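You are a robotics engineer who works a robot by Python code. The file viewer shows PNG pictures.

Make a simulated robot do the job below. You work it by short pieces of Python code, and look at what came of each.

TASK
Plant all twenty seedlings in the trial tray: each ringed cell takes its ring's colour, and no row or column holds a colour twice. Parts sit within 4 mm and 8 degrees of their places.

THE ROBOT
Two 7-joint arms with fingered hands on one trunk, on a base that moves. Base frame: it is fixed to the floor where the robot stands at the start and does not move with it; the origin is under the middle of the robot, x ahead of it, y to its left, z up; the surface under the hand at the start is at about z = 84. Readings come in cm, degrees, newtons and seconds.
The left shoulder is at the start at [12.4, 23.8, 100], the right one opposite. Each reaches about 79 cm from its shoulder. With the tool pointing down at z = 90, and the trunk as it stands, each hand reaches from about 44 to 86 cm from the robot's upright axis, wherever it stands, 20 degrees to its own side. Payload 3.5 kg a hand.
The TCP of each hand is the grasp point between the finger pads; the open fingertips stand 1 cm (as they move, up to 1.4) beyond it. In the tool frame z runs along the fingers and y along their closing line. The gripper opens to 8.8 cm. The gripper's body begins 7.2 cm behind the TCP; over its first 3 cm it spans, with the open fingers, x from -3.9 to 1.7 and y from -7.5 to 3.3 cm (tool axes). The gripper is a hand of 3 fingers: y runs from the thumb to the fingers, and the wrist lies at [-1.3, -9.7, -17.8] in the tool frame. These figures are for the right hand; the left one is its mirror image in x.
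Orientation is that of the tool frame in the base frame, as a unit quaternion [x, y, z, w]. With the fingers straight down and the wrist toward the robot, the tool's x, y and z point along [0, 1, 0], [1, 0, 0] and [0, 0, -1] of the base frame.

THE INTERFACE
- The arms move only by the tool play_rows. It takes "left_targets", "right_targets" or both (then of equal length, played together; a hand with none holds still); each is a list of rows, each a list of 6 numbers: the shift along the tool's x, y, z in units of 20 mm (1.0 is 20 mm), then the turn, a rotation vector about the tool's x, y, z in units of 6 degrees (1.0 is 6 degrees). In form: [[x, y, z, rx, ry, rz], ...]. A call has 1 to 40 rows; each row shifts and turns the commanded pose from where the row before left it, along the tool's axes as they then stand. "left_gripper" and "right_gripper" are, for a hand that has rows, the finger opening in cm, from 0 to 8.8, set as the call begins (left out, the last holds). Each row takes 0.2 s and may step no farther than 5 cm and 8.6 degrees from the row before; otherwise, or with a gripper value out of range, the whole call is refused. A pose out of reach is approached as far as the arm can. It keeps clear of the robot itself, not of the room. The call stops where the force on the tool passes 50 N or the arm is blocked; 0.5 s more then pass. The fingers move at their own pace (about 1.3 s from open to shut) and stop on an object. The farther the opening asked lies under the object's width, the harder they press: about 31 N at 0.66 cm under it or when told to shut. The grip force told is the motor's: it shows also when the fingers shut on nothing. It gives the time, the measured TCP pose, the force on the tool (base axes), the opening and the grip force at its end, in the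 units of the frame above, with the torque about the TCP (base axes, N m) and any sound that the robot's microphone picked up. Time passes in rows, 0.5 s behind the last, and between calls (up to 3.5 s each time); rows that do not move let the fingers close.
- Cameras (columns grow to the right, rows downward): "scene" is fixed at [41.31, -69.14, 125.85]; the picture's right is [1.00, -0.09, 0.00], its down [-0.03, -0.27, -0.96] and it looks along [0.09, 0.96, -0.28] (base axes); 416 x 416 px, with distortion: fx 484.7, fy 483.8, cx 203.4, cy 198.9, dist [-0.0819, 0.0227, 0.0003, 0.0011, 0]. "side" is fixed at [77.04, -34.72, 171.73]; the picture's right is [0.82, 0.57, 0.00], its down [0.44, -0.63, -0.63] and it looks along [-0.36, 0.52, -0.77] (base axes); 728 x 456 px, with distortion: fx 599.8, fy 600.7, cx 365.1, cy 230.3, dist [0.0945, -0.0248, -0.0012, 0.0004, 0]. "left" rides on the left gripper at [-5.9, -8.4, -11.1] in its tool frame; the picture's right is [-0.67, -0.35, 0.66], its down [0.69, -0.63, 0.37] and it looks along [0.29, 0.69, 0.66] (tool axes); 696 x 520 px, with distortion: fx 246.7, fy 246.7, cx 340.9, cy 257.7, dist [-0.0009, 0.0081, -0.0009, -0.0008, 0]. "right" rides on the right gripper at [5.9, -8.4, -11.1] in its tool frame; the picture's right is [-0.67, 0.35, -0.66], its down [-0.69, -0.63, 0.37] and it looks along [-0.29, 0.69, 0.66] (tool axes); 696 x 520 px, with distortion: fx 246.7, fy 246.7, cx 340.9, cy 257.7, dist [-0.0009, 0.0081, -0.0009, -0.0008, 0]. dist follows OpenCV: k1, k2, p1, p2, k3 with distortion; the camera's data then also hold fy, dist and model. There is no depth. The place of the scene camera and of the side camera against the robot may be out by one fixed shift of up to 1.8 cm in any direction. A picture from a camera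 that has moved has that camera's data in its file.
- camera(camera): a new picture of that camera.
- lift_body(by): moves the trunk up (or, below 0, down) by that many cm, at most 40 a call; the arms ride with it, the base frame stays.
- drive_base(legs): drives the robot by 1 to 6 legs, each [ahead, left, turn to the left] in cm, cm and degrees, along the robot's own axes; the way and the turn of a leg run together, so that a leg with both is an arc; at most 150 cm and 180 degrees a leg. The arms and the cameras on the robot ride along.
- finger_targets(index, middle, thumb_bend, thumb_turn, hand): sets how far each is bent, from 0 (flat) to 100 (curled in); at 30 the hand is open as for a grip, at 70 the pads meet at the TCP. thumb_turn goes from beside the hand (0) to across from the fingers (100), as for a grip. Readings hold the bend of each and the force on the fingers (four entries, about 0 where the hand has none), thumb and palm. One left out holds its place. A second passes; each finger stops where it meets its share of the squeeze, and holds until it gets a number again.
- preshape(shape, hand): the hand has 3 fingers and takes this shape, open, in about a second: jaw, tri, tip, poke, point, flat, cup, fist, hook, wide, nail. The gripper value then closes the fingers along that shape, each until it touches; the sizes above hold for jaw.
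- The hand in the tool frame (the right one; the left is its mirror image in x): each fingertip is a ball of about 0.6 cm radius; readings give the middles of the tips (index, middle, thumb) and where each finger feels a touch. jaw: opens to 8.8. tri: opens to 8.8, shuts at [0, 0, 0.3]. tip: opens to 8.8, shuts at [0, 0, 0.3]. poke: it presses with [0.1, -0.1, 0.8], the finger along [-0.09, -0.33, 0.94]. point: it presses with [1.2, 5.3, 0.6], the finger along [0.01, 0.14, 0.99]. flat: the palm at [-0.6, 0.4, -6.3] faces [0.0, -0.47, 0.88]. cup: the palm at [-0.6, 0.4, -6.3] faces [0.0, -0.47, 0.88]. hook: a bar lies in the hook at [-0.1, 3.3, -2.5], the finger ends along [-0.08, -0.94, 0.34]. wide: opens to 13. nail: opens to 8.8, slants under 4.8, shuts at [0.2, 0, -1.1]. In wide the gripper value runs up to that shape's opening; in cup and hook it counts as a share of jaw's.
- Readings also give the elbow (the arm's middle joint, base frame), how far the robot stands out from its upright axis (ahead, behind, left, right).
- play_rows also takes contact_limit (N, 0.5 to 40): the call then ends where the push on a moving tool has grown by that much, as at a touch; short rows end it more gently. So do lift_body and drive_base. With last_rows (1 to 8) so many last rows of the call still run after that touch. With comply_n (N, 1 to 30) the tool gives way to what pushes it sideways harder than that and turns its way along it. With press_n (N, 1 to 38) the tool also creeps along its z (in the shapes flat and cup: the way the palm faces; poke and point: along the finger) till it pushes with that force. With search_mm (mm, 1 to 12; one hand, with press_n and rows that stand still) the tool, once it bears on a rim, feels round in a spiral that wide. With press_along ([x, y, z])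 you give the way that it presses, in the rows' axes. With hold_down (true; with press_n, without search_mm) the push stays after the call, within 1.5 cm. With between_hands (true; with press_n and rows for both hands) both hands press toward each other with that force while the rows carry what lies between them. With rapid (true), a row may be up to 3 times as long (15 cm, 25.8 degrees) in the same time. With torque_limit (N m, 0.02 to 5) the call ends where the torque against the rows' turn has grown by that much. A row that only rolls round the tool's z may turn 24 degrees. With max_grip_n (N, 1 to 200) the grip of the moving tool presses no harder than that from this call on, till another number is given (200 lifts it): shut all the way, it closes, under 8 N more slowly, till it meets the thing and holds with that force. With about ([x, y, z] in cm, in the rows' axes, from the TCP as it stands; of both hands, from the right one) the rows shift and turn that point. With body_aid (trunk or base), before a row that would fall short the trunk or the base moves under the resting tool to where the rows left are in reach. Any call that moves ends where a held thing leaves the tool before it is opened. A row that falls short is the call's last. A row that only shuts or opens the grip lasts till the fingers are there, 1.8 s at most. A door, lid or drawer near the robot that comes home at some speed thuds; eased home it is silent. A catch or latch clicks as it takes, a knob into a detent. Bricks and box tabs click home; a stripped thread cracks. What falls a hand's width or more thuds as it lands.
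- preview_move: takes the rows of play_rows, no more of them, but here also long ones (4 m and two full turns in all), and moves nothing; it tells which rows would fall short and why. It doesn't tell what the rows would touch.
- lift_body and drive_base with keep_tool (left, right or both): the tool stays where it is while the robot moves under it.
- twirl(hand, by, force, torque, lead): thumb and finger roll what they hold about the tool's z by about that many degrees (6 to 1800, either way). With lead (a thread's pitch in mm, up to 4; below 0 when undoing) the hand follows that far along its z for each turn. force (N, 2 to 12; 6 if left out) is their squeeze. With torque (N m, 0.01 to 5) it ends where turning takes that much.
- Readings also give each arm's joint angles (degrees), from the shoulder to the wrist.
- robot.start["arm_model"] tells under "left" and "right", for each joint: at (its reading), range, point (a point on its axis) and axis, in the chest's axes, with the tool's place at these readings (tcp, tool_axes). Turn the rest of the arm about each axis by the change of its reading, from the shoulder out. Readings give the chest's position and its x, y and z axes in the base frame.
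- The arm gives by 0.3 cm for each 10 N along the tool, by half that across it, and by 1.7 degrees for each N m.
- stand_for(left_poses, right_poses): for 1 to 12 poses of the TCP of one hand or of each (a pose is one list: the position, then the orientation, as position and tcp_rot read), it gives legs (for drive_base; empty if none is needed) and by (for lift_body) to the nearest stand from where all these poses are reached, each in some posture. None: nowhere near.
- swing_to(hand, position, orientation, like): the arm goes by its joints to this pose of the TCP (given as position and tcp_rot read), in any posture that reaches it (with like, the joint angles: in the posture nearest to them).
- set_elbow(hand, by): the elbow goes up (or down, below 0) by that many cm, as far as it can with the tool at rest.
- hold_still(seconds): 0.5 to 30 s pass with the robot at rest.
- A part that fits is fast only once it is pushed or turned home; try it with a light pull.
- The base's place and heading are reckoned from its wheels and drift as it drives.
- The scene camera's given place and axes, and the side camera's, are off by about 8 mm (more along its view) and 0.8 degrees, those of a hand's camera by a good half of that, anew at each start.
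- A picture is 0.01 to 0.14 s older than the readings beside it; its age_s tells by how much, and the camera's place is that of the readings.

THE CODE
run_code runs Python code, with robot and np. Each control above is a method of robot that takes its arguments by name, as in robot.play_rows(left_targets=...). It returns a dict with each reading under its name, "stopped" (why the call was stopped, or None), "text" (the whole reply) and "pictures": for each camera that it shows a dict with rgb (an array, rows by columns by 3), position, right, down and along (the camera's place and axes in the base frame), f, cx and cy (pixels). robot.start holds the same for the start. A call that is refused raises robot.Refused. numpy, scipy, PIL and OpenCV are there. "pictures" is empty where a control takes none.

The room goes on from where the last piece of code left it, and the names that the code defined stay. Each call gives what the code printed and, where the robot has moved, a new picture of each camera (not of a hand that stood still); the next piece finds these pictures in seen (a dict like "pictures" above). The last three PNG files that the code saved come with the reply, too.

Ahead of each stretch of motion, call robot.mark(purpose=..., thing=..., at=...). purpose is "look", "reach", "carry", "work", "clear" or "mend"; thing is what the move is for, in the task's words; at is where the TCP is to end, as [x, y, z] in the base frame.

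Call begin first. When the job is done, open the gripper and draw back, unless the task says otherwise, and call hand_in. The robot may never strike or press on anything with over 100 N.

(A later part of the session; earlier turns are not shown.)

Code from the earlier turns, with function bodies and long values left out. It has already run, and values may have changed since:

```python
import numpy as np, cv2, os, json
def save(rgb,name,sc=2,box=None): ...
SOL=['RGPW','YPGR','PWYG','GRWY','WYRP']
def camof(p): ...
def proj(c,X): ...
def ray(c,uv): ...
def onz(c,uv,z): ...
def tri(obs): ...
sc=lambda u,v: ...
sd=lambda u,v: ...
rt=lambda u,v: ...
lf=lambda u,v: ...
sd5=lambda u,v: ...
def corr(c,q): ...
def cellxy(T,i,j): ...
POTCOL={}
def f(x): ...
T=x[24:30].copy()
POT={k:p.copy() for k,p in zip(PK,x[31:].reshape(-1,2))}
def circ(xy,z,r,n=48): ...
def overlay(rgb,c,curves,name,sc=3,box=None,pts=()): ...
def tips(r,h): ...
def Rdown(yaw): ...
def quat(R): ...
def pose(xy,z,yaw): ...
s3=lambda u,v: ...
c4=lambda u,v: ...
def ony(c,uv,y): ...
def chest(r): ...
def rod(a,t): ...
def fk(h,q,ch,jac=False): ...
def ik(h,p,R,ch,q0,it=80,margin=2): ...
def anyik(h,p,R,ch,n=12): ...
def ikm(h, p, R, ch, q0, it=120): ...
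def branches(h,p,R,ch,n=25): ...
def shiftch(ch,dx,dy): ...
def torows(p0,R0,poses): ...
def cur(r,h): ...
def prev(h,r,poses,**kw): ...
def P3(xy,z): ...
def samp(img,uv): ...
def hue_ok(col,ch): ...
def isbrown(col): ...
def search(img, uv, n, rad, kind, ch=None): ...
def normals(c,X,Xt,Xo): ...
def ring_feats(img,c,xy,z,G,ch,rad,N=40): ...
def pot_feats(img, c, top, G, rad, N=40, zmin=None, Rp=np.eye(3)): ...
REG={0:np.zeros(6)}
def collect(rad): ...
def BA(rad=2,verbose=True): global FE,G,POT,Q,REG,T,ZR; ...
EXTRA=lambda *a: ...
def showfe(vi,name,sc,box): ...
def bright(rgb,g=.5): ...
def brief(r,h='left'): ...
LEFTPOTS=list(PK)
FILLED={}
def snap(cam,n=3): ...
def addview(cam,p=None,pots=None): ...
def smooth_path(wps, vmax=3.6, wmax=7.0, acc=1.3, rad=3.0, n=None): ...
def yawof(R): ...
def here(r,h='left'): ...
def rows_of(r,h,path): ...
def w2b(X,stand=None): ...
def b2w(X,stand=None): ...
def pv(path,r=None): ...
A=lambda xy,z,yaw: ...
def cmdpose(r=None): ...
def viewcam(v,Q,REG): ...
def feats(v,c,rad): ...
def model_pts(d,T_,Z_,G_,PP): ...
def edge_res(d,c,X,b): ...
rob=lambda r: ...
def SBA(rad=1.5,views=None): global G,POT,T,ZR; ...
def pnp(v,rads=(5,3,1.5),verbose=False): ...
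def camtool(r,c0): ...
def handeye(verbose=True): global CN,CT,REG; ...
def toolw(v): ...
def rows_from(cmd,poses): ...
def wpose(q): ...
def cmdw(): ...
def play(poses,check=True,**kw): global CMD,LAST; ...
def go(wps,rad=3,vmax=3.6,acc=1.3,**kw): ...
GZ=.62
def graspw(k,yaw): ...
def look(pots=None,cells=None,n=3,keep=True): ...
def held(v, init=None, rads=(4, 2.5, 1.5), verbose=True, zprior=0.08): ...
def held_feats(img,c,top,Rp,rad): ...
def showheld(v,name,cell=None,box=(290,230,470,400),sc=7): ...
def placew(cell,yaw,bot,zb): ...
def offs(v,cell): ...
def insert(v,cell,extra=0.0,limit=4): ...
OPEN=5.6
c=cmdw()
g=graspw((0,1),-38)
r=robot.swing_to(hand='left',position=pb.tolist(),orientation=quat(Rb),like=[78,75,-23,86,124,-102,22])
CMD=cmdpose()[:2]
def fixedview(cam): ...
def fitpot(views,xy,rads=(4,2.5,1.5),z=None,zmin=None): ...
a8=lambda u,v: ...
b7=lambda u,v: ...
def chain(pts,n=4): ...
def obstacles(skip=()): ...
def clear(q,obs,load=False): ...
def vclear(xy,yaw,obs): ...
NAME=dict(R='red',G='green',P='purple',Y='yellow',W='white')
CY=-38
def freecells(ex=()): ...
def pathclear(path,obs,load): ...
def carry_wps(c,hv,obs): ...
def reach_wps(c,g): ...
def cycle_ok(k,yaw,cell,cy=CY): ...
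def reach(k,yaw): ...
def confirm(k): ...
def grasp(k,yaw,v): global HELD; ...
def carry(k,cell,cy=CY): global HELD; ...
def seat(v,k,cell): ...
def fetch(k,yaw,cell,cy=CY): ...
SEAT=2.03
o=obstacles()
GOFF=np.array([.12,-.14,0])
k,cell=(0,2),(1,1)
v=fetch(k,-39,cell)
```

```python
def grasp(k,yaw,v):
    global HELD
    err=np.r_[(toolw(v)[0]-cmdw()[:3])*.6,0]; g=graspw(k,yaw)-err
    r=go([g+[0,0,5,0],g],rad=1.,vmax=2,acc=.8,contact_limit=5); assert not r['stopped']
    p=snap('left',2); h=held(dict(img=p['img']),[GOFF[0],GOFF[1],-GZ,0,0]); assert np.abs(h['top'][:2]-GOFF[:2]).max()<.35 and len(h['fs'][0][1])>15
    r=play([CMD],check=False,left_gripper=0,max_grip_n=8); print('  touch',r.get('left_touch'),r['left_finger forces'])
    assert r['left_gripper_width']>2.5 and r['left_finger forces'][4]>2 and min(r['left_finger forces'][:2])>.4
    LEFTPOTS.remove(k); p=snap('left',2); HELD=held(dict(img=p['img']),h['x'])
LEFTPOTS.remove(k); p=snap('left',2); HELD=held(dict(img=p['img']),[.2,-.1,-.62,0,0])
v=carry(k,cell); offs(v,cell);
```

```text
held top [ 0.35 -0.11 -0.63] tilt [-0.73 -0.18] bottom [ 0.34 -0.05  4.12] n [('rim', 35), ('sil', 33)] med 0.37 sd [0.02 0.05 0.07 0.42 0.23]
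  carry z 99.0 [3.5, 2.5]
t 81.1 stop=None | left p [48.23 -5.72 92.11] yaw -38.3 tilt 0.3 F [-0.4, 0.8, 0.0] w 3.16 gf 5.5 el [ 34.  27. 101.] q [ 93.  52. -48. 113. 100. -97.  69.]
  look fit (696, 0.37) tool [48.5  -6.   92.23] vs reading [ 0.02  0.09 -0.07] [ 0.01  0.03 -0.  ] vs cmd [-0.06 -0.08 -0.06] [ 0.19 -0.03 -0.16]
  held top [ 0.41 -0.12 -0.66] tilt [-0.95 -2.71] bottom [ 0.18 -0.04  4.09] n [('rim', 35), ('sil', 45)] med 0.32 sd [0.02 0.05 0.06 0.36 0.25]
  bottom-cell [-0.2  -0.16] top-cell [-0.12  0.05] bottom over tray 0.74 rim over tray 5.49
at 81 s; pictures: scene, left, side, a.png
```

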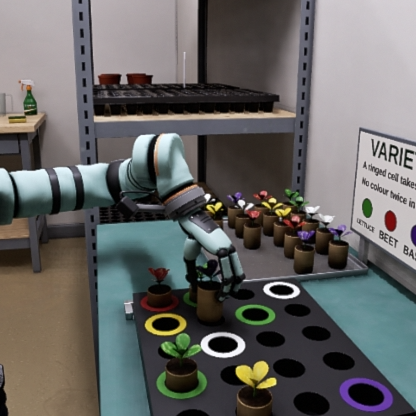

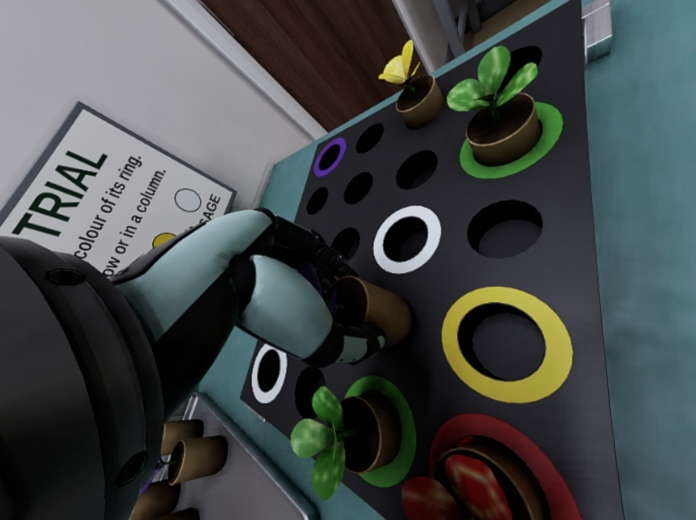

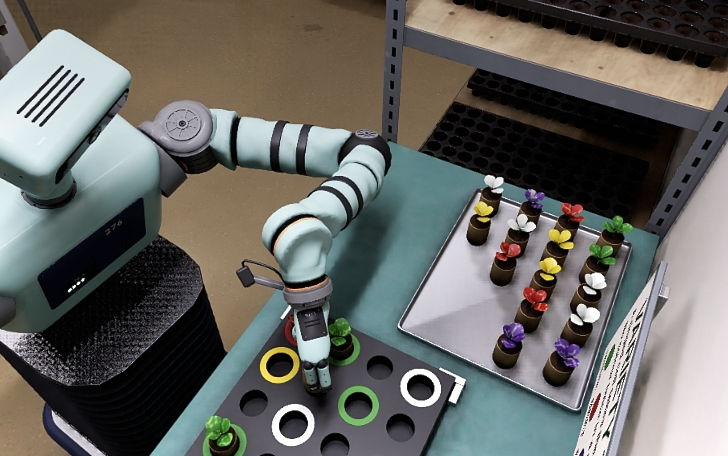

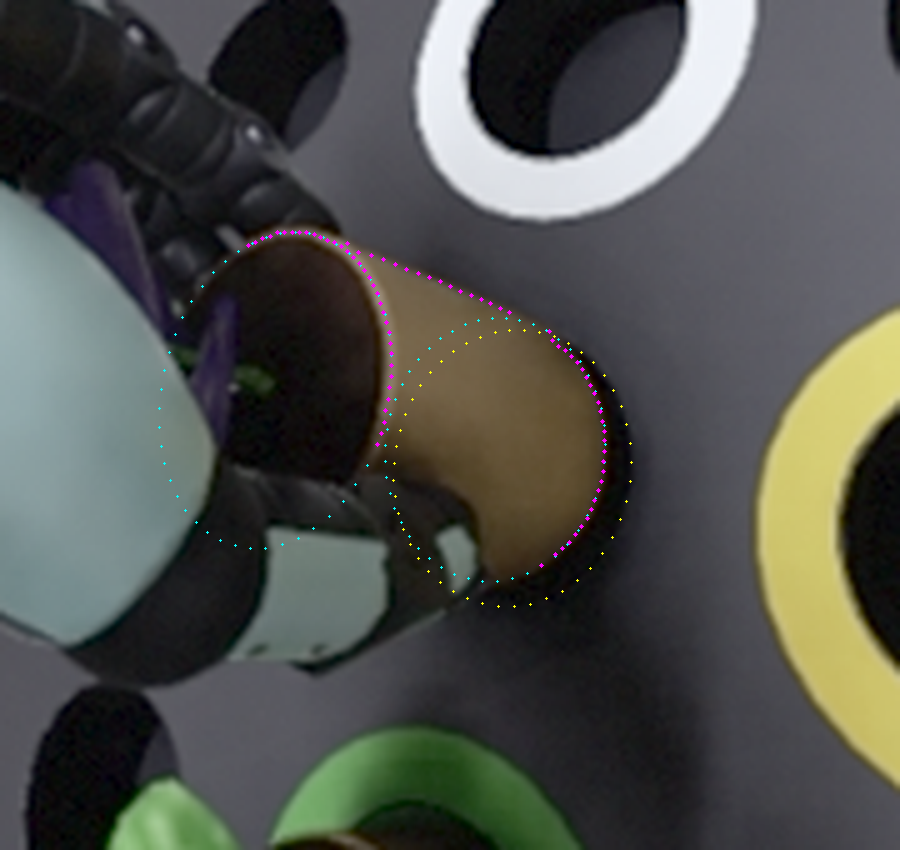

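```python
def insert(v,cell,extra=0.0,limit=4):
    pw,Rw=toolw(v); h=v['held']; b=pw+Rw@h['bot']; t=pw+Rw@h['top']; cxy=cellxy(T,*cell); c=cmdw()
    d0=cxy-(.9*b[:2]+.1*t[:2]); d1=cxy-(.45*b[:2]+.55*t[:2])
    hb=b[2]-T[5]; D=t[2]-T[5]-SEAT+extra
    zs=[hb*.2,hb*.55,hb+.05]
    while zs[-1]<D-.55: zs.append(zs[-1]+.5)
    if D-zs[-1]>.3: zs.append(D-.2)
    zs.append(D); P=[]
    for n,z in enumerate(zs):
        f=np.clip((z-hb-.4)/(D-hb-.4),0,1); d=(d0*(1-f)+d1*f)*(.7 if n==0 else 1); P.append(wpose(c+[d[0],d[1],-z,0]))
    return play(P,contact_limit=limit)
SEAT=2.08; ERRC=np.array([.03,0,0,0])
seat(v,k,cell)
k,cell=(1,2),(1,3); v=fetch(k,-44,cell)
```

```text
bottom-cell [-0.2  -0.16] top-cell [-0.12  0.05] bottom over tray 0.74 rim over tray 5.49
t 83.2 stop=None | left p [48.5  -5.64 88.89] yaw -38.3 tilt 0.3 F [0.2, 0.0, 0.5] w 3.16 gf 6.0 el [33. 28. 98.] q [ 89.  52. -48. 114.  95. -94.  68.]
  look fit (620, 0.41) tool [48.78 -5.87 88.95] vs reading [0.08 0.01 0.06] [ 0.05 -0.02  0.03] vs cmd [0.06 0.01 0.11] [ 0.14 -0.04 -0.17]
  held top [ 0.4  -0.08 -0.67] tilt [-0.67 -0.79] bottom [ 0.33 -0.03  4.08] n [('rim', 34), ('sil', 10)] med 0.18 sd [0.04 0.07 0.08 0.96 0.8 ]
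  bottom-cell [0.19 0.08] top-cell [0.18 0.16] bottom over tray -2.54 rim over tray 2.20
t 84.5 stop=None | left p [48.58 -5.57 88.83] yaw -38.3 tilt 0.3 F [0.0, 0.4, 0.6] w 5.59 gf 0.1 el [33. 27. 98.] q [ 89.  52. -48. 114.  95. -94.  68.]
  cmd drift [0.02 0.01 0.11]
t 88.6 stop=None | left p [61.4  29.27 95.03] yaw -44.5 tilt 0.2 F [-0.5, -0.4, -0.7] w 5.61 gf 0.0 el [ 29.  34. 101.] q [  86.   67.  -26.   54.  125. -108.   -5.]
  look fit (561, 0.35) tool [61.46 29.21 95.13] vs reading [-0.06  0.07 -0.07] [ 0.01  0.02 -0.1 ] vs cmd [-0.14 -0.03 -0.07] [ 0.16  0.03 -0.25]
  pot (1, 2) shift [0.01 0.  ] 33 0.36
t 91.7 stop=None | left p [61.54 29.26 88.88] yaw -44.5 tilt 0.2 F [-0.3, 0.0, 0.3] w 5.61 gf 0.0 el [28. 35. 98.] q [  77.   66.  -24.   58.  121. -100.  -10.]
  held top [ 0.13 -0.28 -0.62] tilt [-0.84  0.2 ] bottom [ 0.15 -0.21  4.13] n [('rim', 29), ('sil', 33)] med 0.27 sd [0.03 0.05 0.08 0.41 0.26]
t 93.2 stop=None | left p [61.56 29.28 88.88] yaw -44.5 tilt 0.1 F [0.1, 0.3, 0.7] w 3.09 gf 7.4 el [28. 35. 98.] q [  77.   66.  -24.   58.  121. -100.  -10.]
  touch [[-0.41, 1.75, 0.39], [0.8, 1.64, 0.31], [0.01, -1.97, 0.28]] [3.6, 1.8, 0.1, 0.1, 5.5, 0.0]
  held top [ 0.17 -0.16 -0.57] tilt [-1.01  0.04] bottom [ 0.18 -0.07  4.18] n [('rim', 31), ('sil', 30)] med 0.44 sd [0.03 0.05 0.07 0.51 0.24]
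  carry z 98.0 [3.5, 2.5]
t 98.4 stop=None | left p [ 50.27 -18.89  92.41] yaw -38.3 tilt 0.0 F [-0.6, -0.5, -1.0] w 3.09 gf 5.4 el [ 37.  15. 102.] q [105.  31. -56.  92.  93. -96.  73.]
  look fit (361, 0.36) tool [ 50.57 -19.24  92.63] vs reading [ 0.02 -0.06  0.02] [ 0.05 -0.06  0.12] vs cmd [0.18 0.06 0.24] [ 0.09 -0.07 -0.04]
  held top [ 0.31 -0.16 -0.54] tilt [-0.46 -0.77] bottom [ 0.25 -0.12  4.21] n [('rim', 38), ('sil', 52)] med 0.48 sd [0.02 0.04 0.06 0.31 0.21]
  bottom-cell [0.19 0.19] top-cell [0.2  0.26] bottom over tray 1.01 rim over tray 5.76
at 98 s; pictures: scene, left, side, a.png
```

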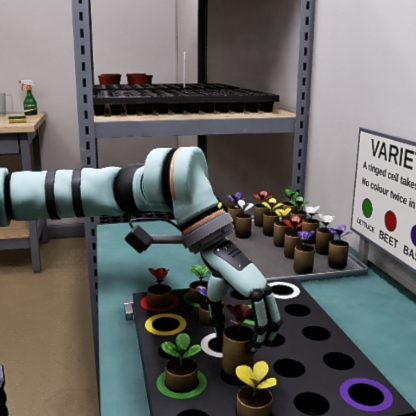

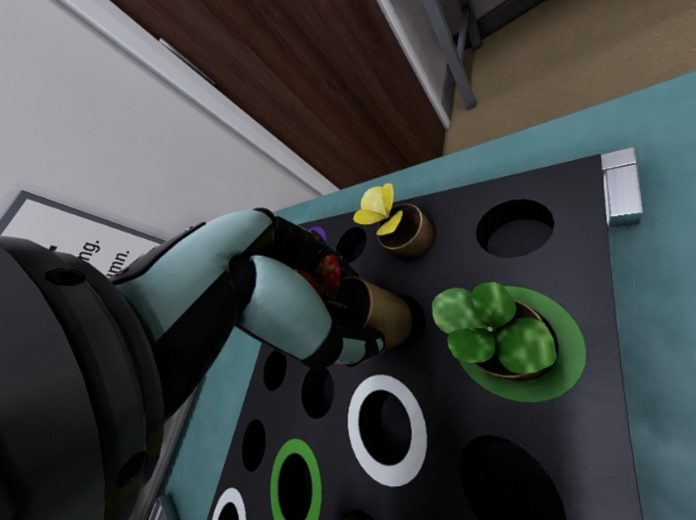

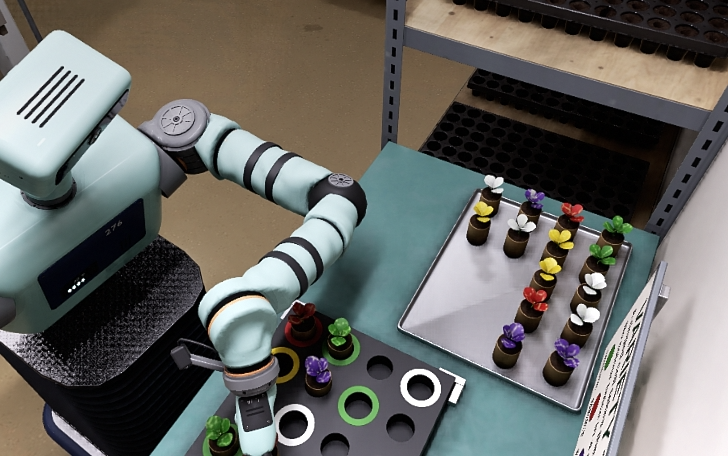

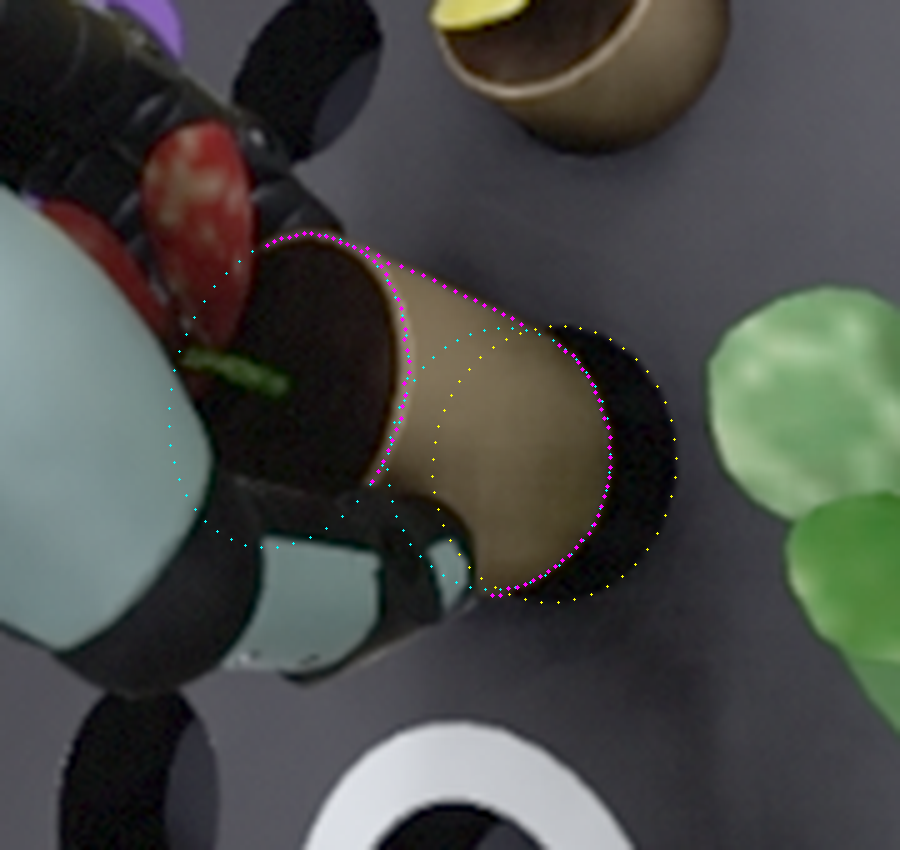

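```python
SEAT=2.05; ERRC=np.array([.07,0,.08,0])
seat(v,k,cell)
CMD=cmdpose()[:2]
k,cell=(0,3),(0,1); v=fetch(k,-37,cell,-42)
```

```text
bottom-cell [0.19 0.19] top-cell [0.2  0.26] bottom over tray 1.01 rim over tray 5.76
t 100.9 stop=stopped in row 9 (left hand): the force on the tool changed by as much as was asked; the commanded pose now lies on the row's line, as far along as the tool got | left p [ 49.93 -19.27  88.92] yaw -38.4 tilt 0.1 F [0.6, 0.5, 1.4] w 3.09 gf 7.7 el [ 37.  15. 100.] q [101.  30. -58.  95.  88. -94.  74.]
clock: 100.9

  look fit (336, 0.37) tool [ 50.2  -19.4   89.06] vs reading [0.1  0.04 0.04] [ 0.04 -0.03  0.08] vs cmd [0.06 0.11 0.04] [ 0.13 -0.09  0.01]
  held top [ 0.31 -0.09 -0.54] tilt [-0.03  0.89] bottom [ 0.39 -0.09  4.21] n [('rim', 35), ('sil', 9)] med 0.33 sd [0.03 0.07 0.08 1.08 0.73]
  bottom-cell [-0.06  0.12] top-cell [-0.12  0.06] bottom over tray -2.56 rim over tray 2.19
t 102.3 stop=None | left p [ 50.   -19.11  89.06] yaw -38.3 tilt 0.2 F [0.4, 0.4, 0.1] w 5.71 gf 0.0 el [ 37.  15. 100.] q [101.  30. -58.  95.  88. -94.  74.]
t 107.3 stop=None | left p [54.1  34.92 95.3 ] yaw -37.1 tilt 0.0 F [0.1, -0.5, 0.0] w 5.77 gf 0.1 el [ 21.  40. 102.] q [ 68.  85. -21.  73. 133. -98.  -1.]
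  look fit (440, 0.33) tool [54.12 34.7  95.25] vs reading [0.07 0.1  0.04] [-0.02  0.   -0.02] vs cmd [ 0.14 -0.01  0.05] [-0.05  0.01  0.02]
  pot (0, 3) shift [0. 0.] 29 0.35
  cmd drift [ 0.01 -0.1   0.03]
t 110.3 stop=None | left p [53.97 34.69 88.76] yaw -37.1 tilt 0.0 F [-0.9, -0.2, -0.1] w 5.77 gf 0.0 el [19. 41. 99.] q [ 56.  84. -18.  77. 128. -88.  -6.]
  held top [ 0.28 -0.18 -0.63] tilt [-1.13  0.25] bottom [ 0.3  -0.09  4.12] n [('rim', 29), ('sil', 31)] med 0.17 sd [0.03 0.05 0.08 0.4  0.25]
t 111.8 stop=None | left p [53.97 34.68 88.77] yaw -37.1 tilt 0.0 F [0.3, -0.3, -0.5] w 3.14 gf 4.7 el [19. 41. 99.] q [ 56.  84. -18.  77. 128. -88.  -6.]
  touch [[-0.24, 1.52, 0.39], [0.84, 1.48, 0.29], [0.08, -2.19, 0.33]] [2.1, 1.7, 0.0, 0.0, 3.9, 0.1]
  held top [ 0.34 -0.3  -0.57] tilt [-1.06  0.04] bottom [ 0.34 -0.22  4.18] n [('rim', 33), ('sil', 28)] med 0.42 sd [0.03 0.05 0.07 0.47 0.23]
  carry z 99.0 [3.5, 2.5]
t 116.8 stop=None | left p [41.85 -6.79 92.38] yaw -42.4 tilt 0.3 F [-0.6, -0.2, -0.3] w 3.15 gf 7.9 el [ 33.  28. 102.] q [ 96.  56. -50. 126. 103. -96.  77.]
  look fit (485, 0.35) tool [42.   -6.87 92.45] vs reading [ 0.03 -0.02  0.11] [0.16 0.07 0.03] vs cmd [ 0.08 -0.02  0.14] [ 0.2   0.08 -0.12]
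  held top [ 0.41 -0.19 -0.57] tilt [-0.75 -1.66] bottom [ 0.27 -0.13  4.18] n [('rim', 32), ('sil', 36)] med 0.34 sd [0.02 0.05 0.07 0.38 0.26]
  bottom-cell [ 0.05 -0.08] top-cell [0.11 0.05] bottom over tray 0.86 rim over tray 5.61
at 117 s; pictures: scene, left, side, a.png
```

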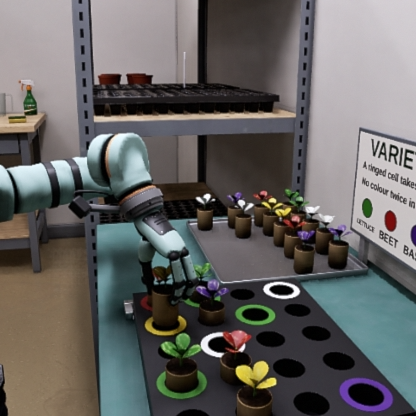

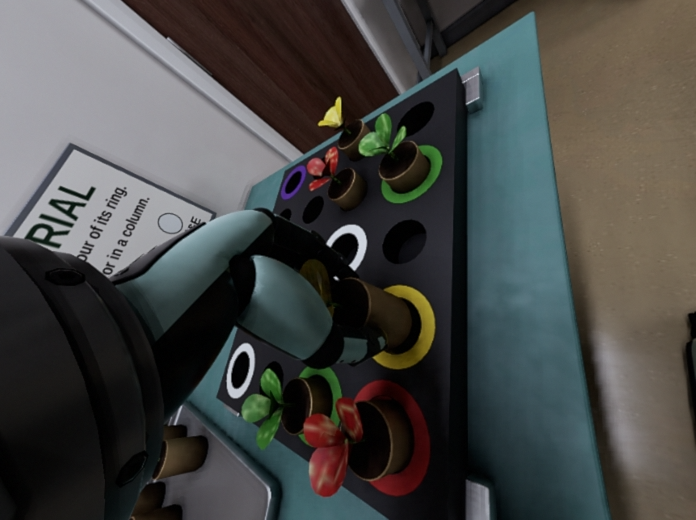

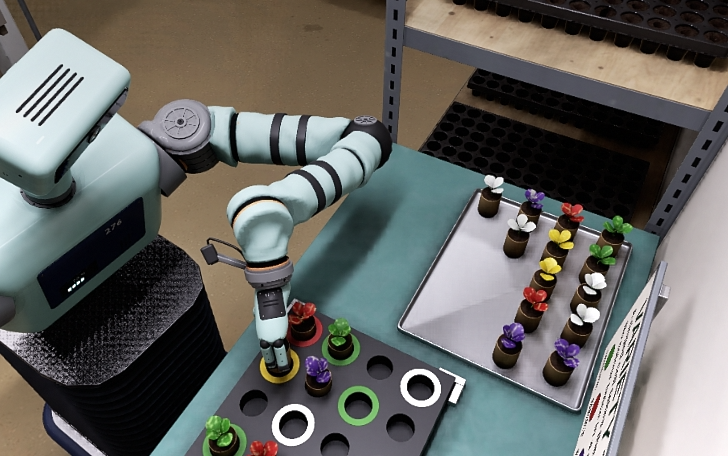

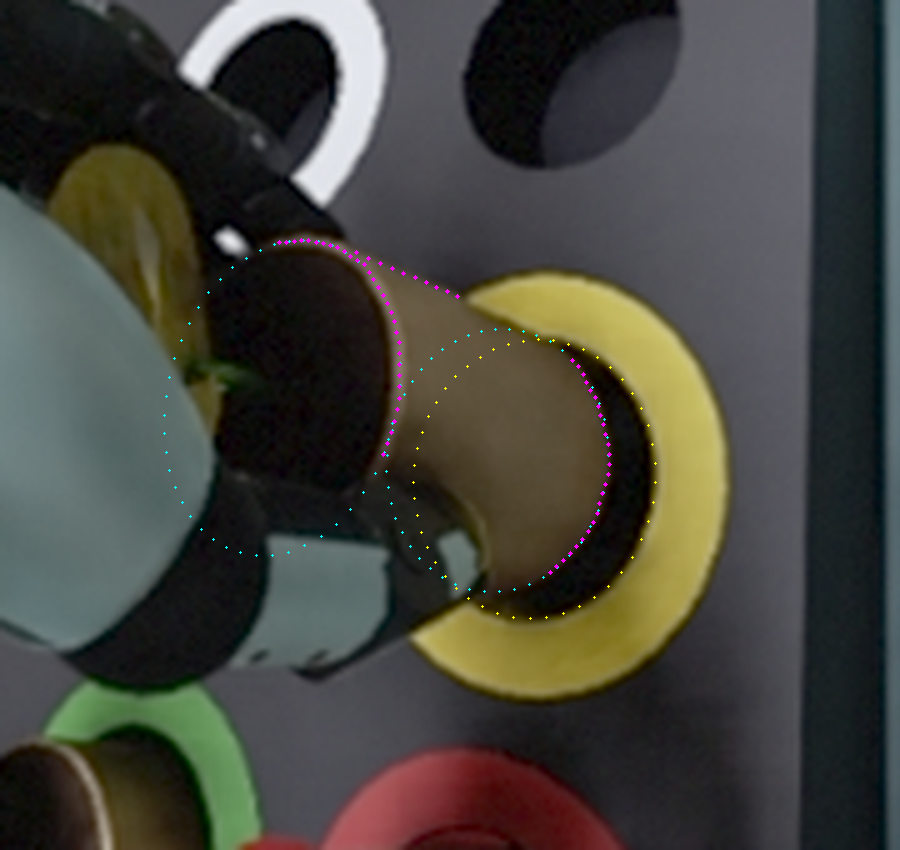

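```python
seat(v,k,cell)
def choose(k,cell,yaws,cy=CY):
    for y in yaws:
        try: cycle_ok(k,y,cell,cy); return y
        except AssertionError as e: print('  yaw',y,str(e)[:150])
    raise RuntimeError('no yaw')
k,cell=(1,3),(1,2); y=choose(k,cell,(-41,51),-35); v=fetch(k,y,cell,-35)
```

```text
bottom-cell [ 0.05 -0.08] top-cell [0.11 0.05] bottom over tray 0.86 rim over tray 5.61
t 119.4 stop=stopped in row 9 (left hand): the force on the tool changed by as much as was asked; the commanded pose now lies on the row's line, as far along as the tool got | left p [41.76 -6.55 88.77] yaw -42.4 tilt 0.2 F [0.0, -0.6, 2.4] w 3.17 gf 7.8 el [ 33.  28. 100.] q [ 91.  55. -51. 127.  97. -95.  77.]
clock: 119.4

  look fit (402, 0.35) tool [41.91 -6.8  88.97] vs reading [ 0.11 -0.02  0.04] [0.06 0.   0.13] vs cmd [0.03 0.07 0.05] [ 0.21  0.02 -0.08]
  held top [ 0.45 -0.13 -0.57] tilt [-1.15  0.59] bottom [ 0.5  -0.04  4.18] n [('rim', 34), ('sil', 12)] med 0.20 sd [0.03 0.05 0.07 0.45 0.59]
  bottom-cell [0.19 0.11] top-cell [0.08 0.12] bottom over tray -2.62 rim over tray 2.13
t 120.7 stop=None | left p [41.77 -6.51 88.72] yaw -42.4 tilt 0.3 F [0.6, 0.1, -0.2] w 5.38 gf 0.1 el [ 33.  29. 100.] q [ 91.  55. -51. 127.  97. -95.  77.]
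t 125.5 stop=None | left p [60.55 36.08 95.16] yaw -41.2 tilt 0.1 F [-0.2, 0.3, -0.5] w 5.45 gf 0.0 el [ 28.  35. 103.] q [  89.   70.  -27.   42.  126. -110.  -13.]
  look fit (432, 0.31) tool [60.58 35.95 95.22] vs reading [0.   0.08 0.07] [-0.09  0.01  0.06] vs cmd [-0.18 -0.02  0.02] [ 0.09 -0.1  -0.  ]
  pot (1, 3) shift [0.02 0.  ] 30 0.41
t 128.4 stop=None | left p [60.75 36.16 88.91] yaw -41.2 tilt 0.1 F [1.0, 0.2, -0.9] w 5.45 gf 0.0 el [27. 36. 99.] q [  78.   69.  -25.   48.  124. -101.  -17.]
  held top [ 0.12 -0.11 -0.62] tilt [-0.69  0.32] bottom [ 0.15 -0.05  4.13] n [('rim', 31), ('sil', 35)] med 0.43 sd [0.03 0.04 0.07 0.36 0.25]
t 130.3 stop=None | left p [60.82 36.07 88.88] yaw -41.2 tilt 0.1 F [-0.1, -0.7, -0.6] w 3.25 gf 7.8 el [27. 36. 99.] q [  78.   69.  -24.   48.  124. -101.  -17.]
  touch [[-0.37, 1.79, 0.33], [0.77, 1.7, 0.29], [-0.01, -2.04, 0.24]] [4.9, 2.9, 0.1, 0.1, 7.6, 0.0]
  held top [ 0.22 -0.15 -0.62] tilt [-0.74 -0.16] bottom [ 0.21 -0.09  4.13] n [('rim', 26), ('sil', 34)] med 0.29 sd [0.03 0.05 0.07 0.41 0.25]
  carry z 99.0 [3.5, 2.5]
t 135.6 stop=None | left p [ 49.13 -12.3   92.29] yaw -35.1 tilt 0.3 F [-0.2, 0.3, -1.3] w 3.16 gf 7.8 el [ 36.  21. 102.] q [102.  43. -56. 105.  97. -96.  77.]
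  look fit (503, 0.38) tool [ 49.47 -12.62  92.33] vs reading [0.1  0.08 0.09] [0.1  0.07 0.07] vs cmd [-0.05 -0.03  0.08] [0.03 0.25 0.17]
  held top [ 0.24 -0.13 -0.61] tilt [-0.62  0.9 ] bottom [ 0.31 -0.08  4.14] n [('rim', 32), ('sil', 44)] med 0.41 sd [0.02 0.05 0.07 0.35 0.22]
  bottom-cell [-0.05  0.09] top-cell [-0.11  0.06] bottom over tray 0.79 rim over tray 5.53
at 136 s; pictures: scene, left, side, a.png
```

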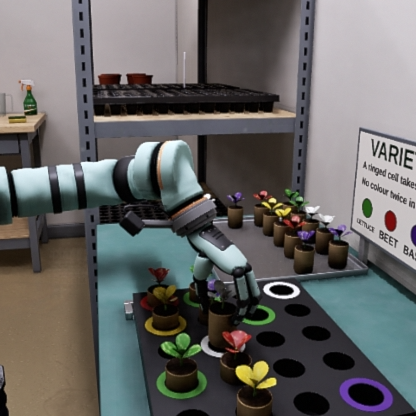

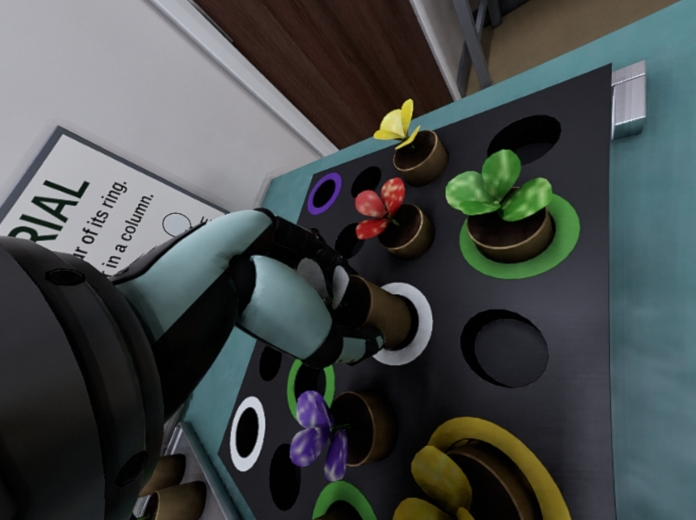

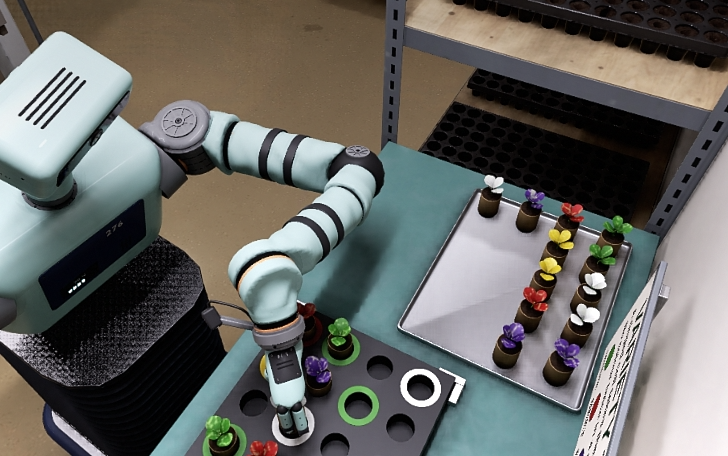

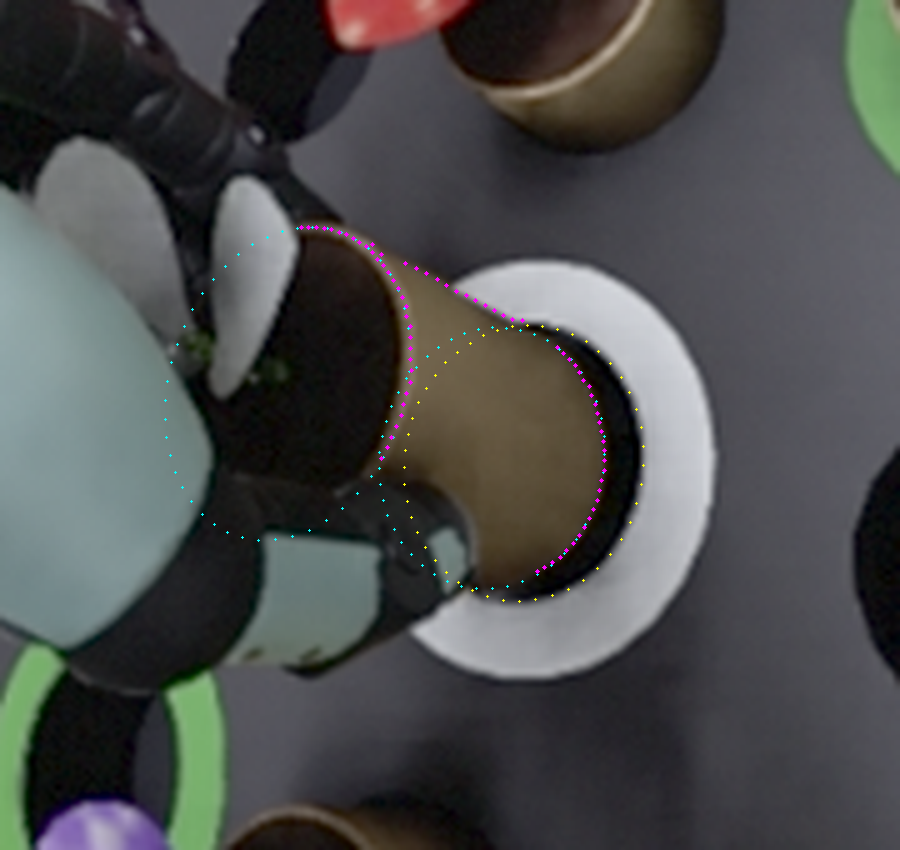

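```python
GOFF=np.array([.15,-.16,0])
seat(v,k,cell)
k,cell=(0,4),(0,4); y=choose(k,cell,(46,56),-41); v=fetch(k,y,cell,-41)
```

```text
bottom-cell [-0.05  0.09] top-cell [-0.11  0.06] bottom over tray 0.79 rim over tray 5.53
  cmd drift [-0.11 -0.03  0.05]
t 138.3 stop=stopped in row 9 (left hand): the force on the tool changed by as much as was asked; the commanded pose now lies on the row's line, as far along as the tool got | left p [ 49.45 -12.4   88.96] yaw -35.1 tilt 0.3 F [-0.2, -0.7, 2.1] w 3.17 gf 8.0 el [ 36.  22. 100.] q [ 98.  42. -56. 106.  91. -95.  77.]
clock: 138.3

  look fit (392, 0.36) tool [ 49.6  -12.58  89.04] vs reading [ 0.14  0.05 -0.02] [0.09 0.02 0.08] vs cmd [0.07 0.09 0.05] [0.02 0.2  0.18]
  held top [ 0.27 -0.11 -0.6 ] tilt [-0.91  0.86] bottom [ 0.34 -0.03  4.14] n [('rim', 34), ('sil', 10)] med 0.40 sd [0.04 0.07 0.08 1.39 0.83]
  bottom-cell [0.14 0.13] top-cell [0.06 0.11] bottom over tray -2.52 rim over tray 2.23
t 139.8 stop=None | left p [ 49.34 -12.37  88.93] yaw -35.1 tilt 0.3 F [-0.9, 0.2, -0.3] w 5.47 gf 0.1 el [ 36.  22. 100.] q [ 98.  42. -56. 106.  91. -95.  77.]
t 144.9 stop=None | left p [52.71 42.48 95.32] yaw 45.4 tilt 0.1 F [0.2, 0.6, -0.4] w 5.50 gf 0.0 el [ 17.  41. 108.] q [ 86.  98. -54.  89. 100. -97.  90.]
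  look fit (277, 0.4) tool [52.7  42.25 95.4 ] vs reading [-0.02 -0.11  0.06] [-0.12 -0.03 -0.01] vs cmd [0.06 0.16 0.2 ] [-0.   -0.15 -0.27]
  pot (0, 4) shift [0. 0.] 38 0.44
t 148.0 stop=None | left p [52.69 42.1  88.79] yaw 45.4 tilt 0.1 F [0.4, 0.3, -0.1] w 5.50 gf 0.1 el [ 16.  42. 107.] q [ 78.  99. -57.  94.  93. -87.  93.]
  held top [ 0.32 -0.05 -0.61] tilt [ 0.09 -0.43] bottom [ 0.28 -0.06  4.14] n [('rim', 32), ('sil', 17)] med 0.25 sd [0.03 0.04 0.08 0.49 0.53]
t 149.7 stop=None | left p [52.67 42.15 88.82] yaw 45.4 tilt 0.1 F [0.3, 0.0, -0.4] w 3.22 gf 8.5 el [ 16.  42. 107.] q [ 78.  99. -57.  94.  93. -87.  93.]
  touch [[-0.45, 1.69, 0.29], [0.78, 1.77, 0.22], [0.02, -1.89, 0.25]] [4.8, 2.8, 0.1, 0.1, 7.5, 0.0]
  held top [ 0.3  -0.06 -0.62] tilt [-0.11 -0.7 ] bottom [ 0.24 -0.05  4.13] n [('rim', 26), ('sil', 19)] med 0.32 sd [0.03 0.05 0.07 0.48 0.57]
  carry z 99.0 [3.5, 2.5]
  cmd drift [-0.12  0.03 -0.02]
t 156.0 stop=None | left p [ 43.99 -26.62  92.27] yaw -41.5 tilt 0.2 F [0.1, -0.3, -0.5] w 3.15 gf 8.1 el [ 37.   9. 103.] q [ 110.   20.  -58.   92.   92. -100.   83.]
  look fit (187, 0.24) tool [ 44.48 -26.83  92.38] vs reading [0.24 0.08 0.11] [ 0.03 -0.01  0.01] vs cmd [0.11 0.09 0.11] [-0.04 -0.08 -0.09]
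  held top [ 0.24 -0.05 -0.59] tilt [-0.81  0.  ] bottom [0.24 0.01 4.16] n [('rim', 35), ('sil', 51)] med 0.41 sd [0.02 0.05 0.07 0.33 0.22]
  bottom-cell [0.13 0.08] top-cell [0.07 0.13] bottom over tray 0.81 rim over tray 5.56
at 156 s; pictures: scene, left, side, a.png
```

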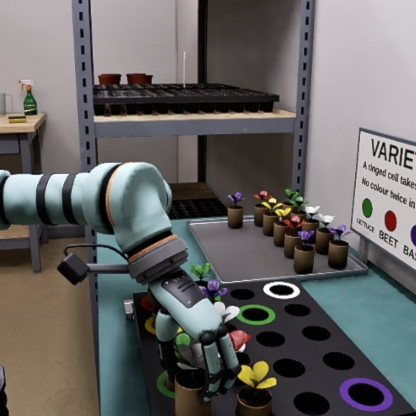

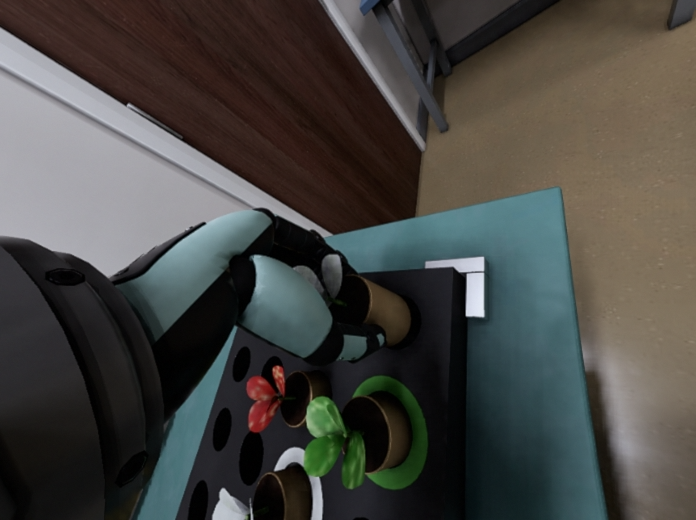

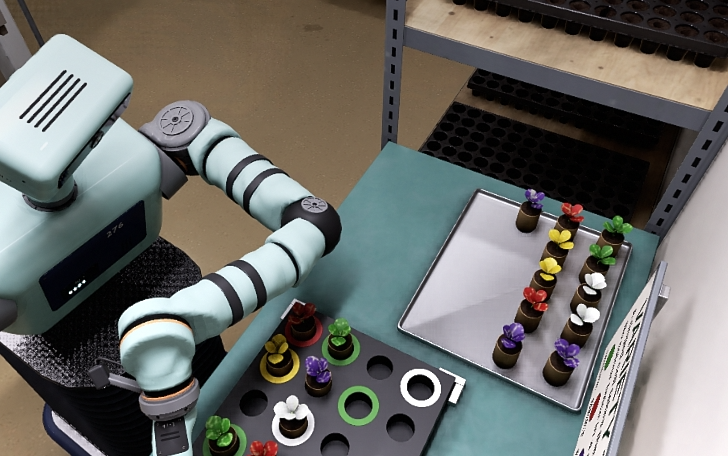

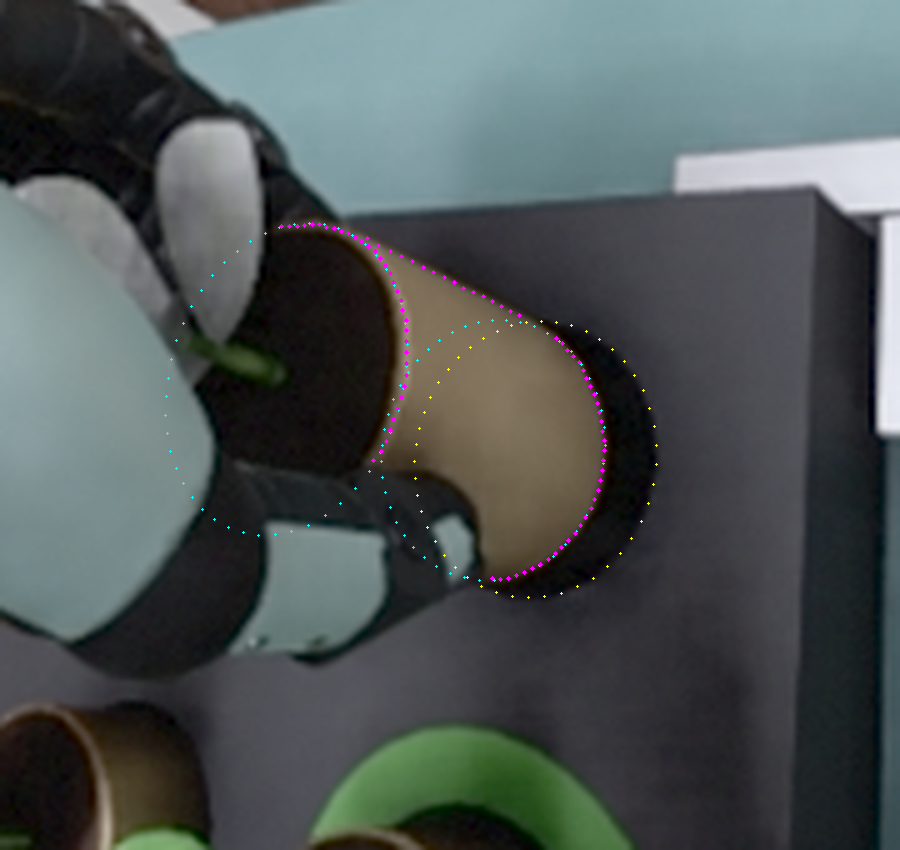

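```python
seat(v,k,cell)
k,cell=(1,4),(0,2); y=choose(k,cell,(53,60),-38); v=fetch(k,y,cell,-38)
```

```text
bottom-cell [0.13 0.08] top-cell [0.07 0.13] bottom over tray 0.81 rim over tray 5.56
t 158.5 stop=stopped in row 9 (left hand): the force on the tool changed by as much as was asked; the commanded pose now lies on the row's line, as far along as the tool got | left p [ 43.94 -26.62  88.95] yaw -41.5 tilt 0.1 F [0.0, 0.5, 0.4] w 3.11 gf 8.0 el [ 37.   9. 100.] q [105.  18. -59.  94.  87. -98.  83.]
clock: 158.5

  look fit (120, 0.23) tool [ 44.23 -26.99  89.  ] vs reading [0.14 0.17 0.11] [ 0.1  -0.17  0.03] vs cmd [0.03 0.02 0.07] [-0.   -0.13  0.05]
  held top [ 0.3  -0.04 -0.59] tilt [-0.06  0.88] bottom [ 0.37 -0.03  4.16] n [('rim', 35), ('sil', 11)] med 0.40 sd [0.03 0.07 0.08 1.22 0.81]
  bottom-cell [-0.07  0.05] top-cell [-0.13 -0.01] bottom over tray -2.57 rim over tray 2.18
t 159.9 stop=None | left p [ 43.93 -26.62  88.93] yaw -41.5 tilt 0.2 F [0.9, 0.4, -1.0] w 5.54 gf 0.1 el [ 37.   9. 100.] q [105.  18. -59.  94.  87. -98.  83.]
t 165.4 stop=None | left p [60.08 43.4  95.36] yaw 52.9 tilt 0.2 F [-0.3, -0.4, 0.2] w 5.58 gf 0.0 el [ 25.  37. 106.] q [  93.   79.  -54.   64.   91. -104.   89.]
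  look fit (235, 0.39) tool [60.17 43.23 95.49] vs reading [-0.13 -0.05 -0.16] [-0.33  0.22  0.03] vs cmd [0.03 0.29 0.29] [-0.2   0.29  0.04]
  pot (1, 4) shift [-0.01  0.01] 30 0.24
t 169.2 stop=None | left p [60.26 42.89 88.81] yaw 52.9 tilt 0.2 F [0.1, -0.7, 0.3] w 5.58 gf 0.1 el [ 25.  38. 103.] q [ 85.  79. -55.  68.  87. -95.  92.]
  held top [ 0.35 -0.2  -0.62] tilt [-0.38 -0.53] bottom [ 0.31 -0.17  4.13] n [('rim', 19), ('sil', 8)] med 0.27 sd [0.04 0.09 0.08 2.39 1.69]
t 170.7 stop=None | left p [60.31 43.03 88.66] yaw 52.8 tilt 0.0 F [0.3, 0.7, 0.4] w 3.16 gf 7.9 el [ 25.  38. 103.] q [ 85.  79. -55.  68.  87. -95.  92.]
  touch [[-0.41, 1.7, 0.43], [0.83, 1.83, 0.26], [-0.03, -2.0, 0.26]] [3.4, 2.3, 0.0, 0.0, 5.5, 0.0]
  held top [ 0.42  0.01 -0.62] tilt [-0.32 -0.17] bottom [0.41 0.03 4.13] n [('rim', 19), ('sil', 7)] med 0.25 sd [0.04 0.09 0.08 2.39 1.72]
  carry z 99.0 [3.5, 2.5]
t 176.4 stop=None | left p [ 42.28 -13.32  91.94] yaw -37.9 tilt 0.3 F [-0.3, 0.4, 0.0] w 3.01 gf 8.3 el [ 37.  21. 102.] q [ 102.   42.  -55.  118.   99. -103.   89.]
  look fit (360, 0.35) tool [ 42.62 -13.61  92.1 ] vs reading [ 0.19  0.12 -0.  ] [ 0.03 -0.01  0.16] vs cmd [ 0.08 -0.1  -0.17] [0.09 0.32 0.31]
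  held top [ 0.44 -0.04 -0.63] tilt [-0.18 -0.7 ] bottom [ 0.38 -0.03  4.12] n [('rim', 34), ('sil', 51)] med 0.38 sd [0.02 0.05 0.07 0.34 0.21]
  bottom-cell [-0.05 -0.04] top-cell [0.   0.01] bottom over tray 0.57 rim over tray 5.32
at 176 s; pictures: scene, left, side, a.png
```

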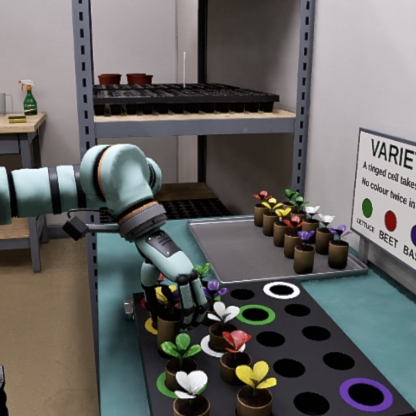

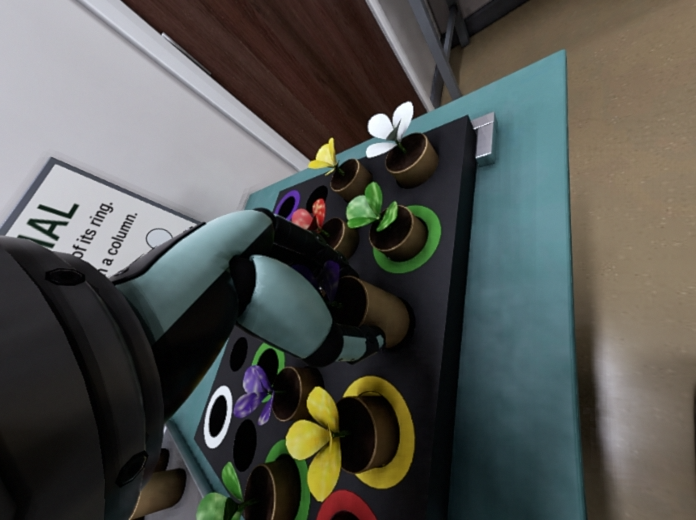

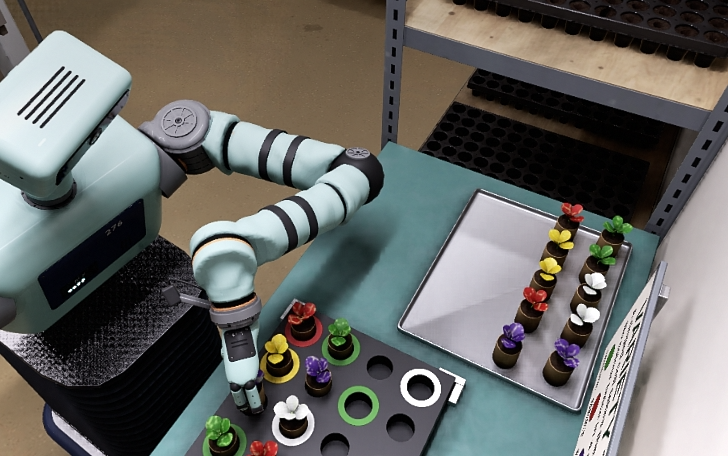

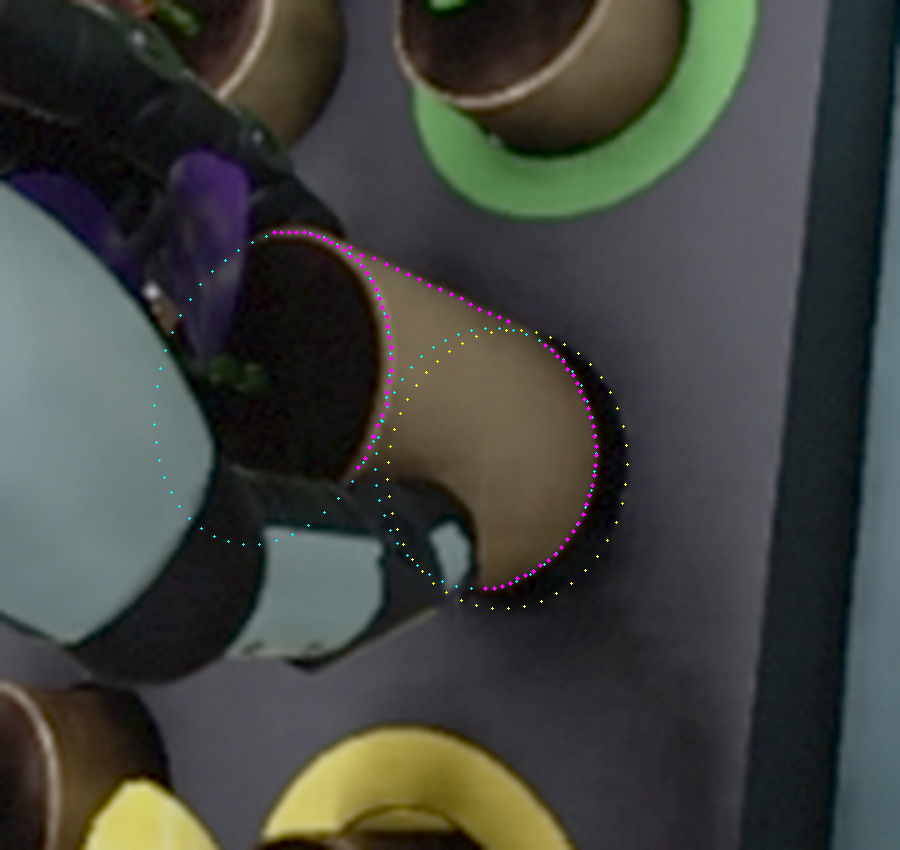

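```python
seat(v,k,cell)
c=cmdw(); robot.mark(purpose='clear',thing='purple seedling',at=w2b(np.r_[c[:2],97]).round(1).tolist())
go([np.r_[c[:2],97,c[3]]])
v=look(cells=freecells())
g=graspw((2,0),-45); robot.mark(purpose='reach',thing='purple seedling',at=w2b(g[:3]).round(1).tolist())
r=robot.drive_base(legs=[[10,3,0]]); LAST=r; brief(r); print(r['robot x, y, heading'],r['chest position'],r['right_position'])
STAND=2; REG[2]=REG[1].copy(); CMD=cmdpose()[:2]
v=look(cells=freecells())
```

```text
bottom-cell [-0.05 -0.04] top-cell [0.   0.01] bottom over tray 0.57 rim over tray 5.32
t 178.7 stop=None | left p [ 42.33 -13.24  88.96] yaw -37.9 tilt 0.3 F [0.8, -1.3, 0.2] w 2.95 gf 6.2 el [ 36.  22. 100.] q [  98.   42.  -56.  119.   94. -101.   89.]
  look fit (234, 0.38) tool [ 42.58 -13.47  89.19] vs reading [ 0.16  0.12 -0.02] [ 0.05 -0.02  0.  ] vs cmd [0.01 0.02 0.25] [0.08 0.25 0.33]
  held top [ 0.44 -0.04 -0.64] tilt [-0.97  0.1 ] bottom [0.44 0.04 4.11] n [('rim', 34), ('sil', 12)] med 0.18 sd [0.04 0.07 0.08 1.27 0.8 ]
  bottom-cell [0.01 0.11] top-cell [-0.04  0.14] bottom over tray -2.33 rim over tray 2.42
Traceback (most recent call last):
  File "code40", line 2, in <module>
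    seat(v,k,cell)
    ~~~~^^^^^^^^^^
  File "code31", line 7, in seat
    assert t[2]-T[5]<2.35,'not seated'
           ^^^^^^^^^^^^^^
AssertionError: not seated
at 179 s; pictures: scene, left, side
```

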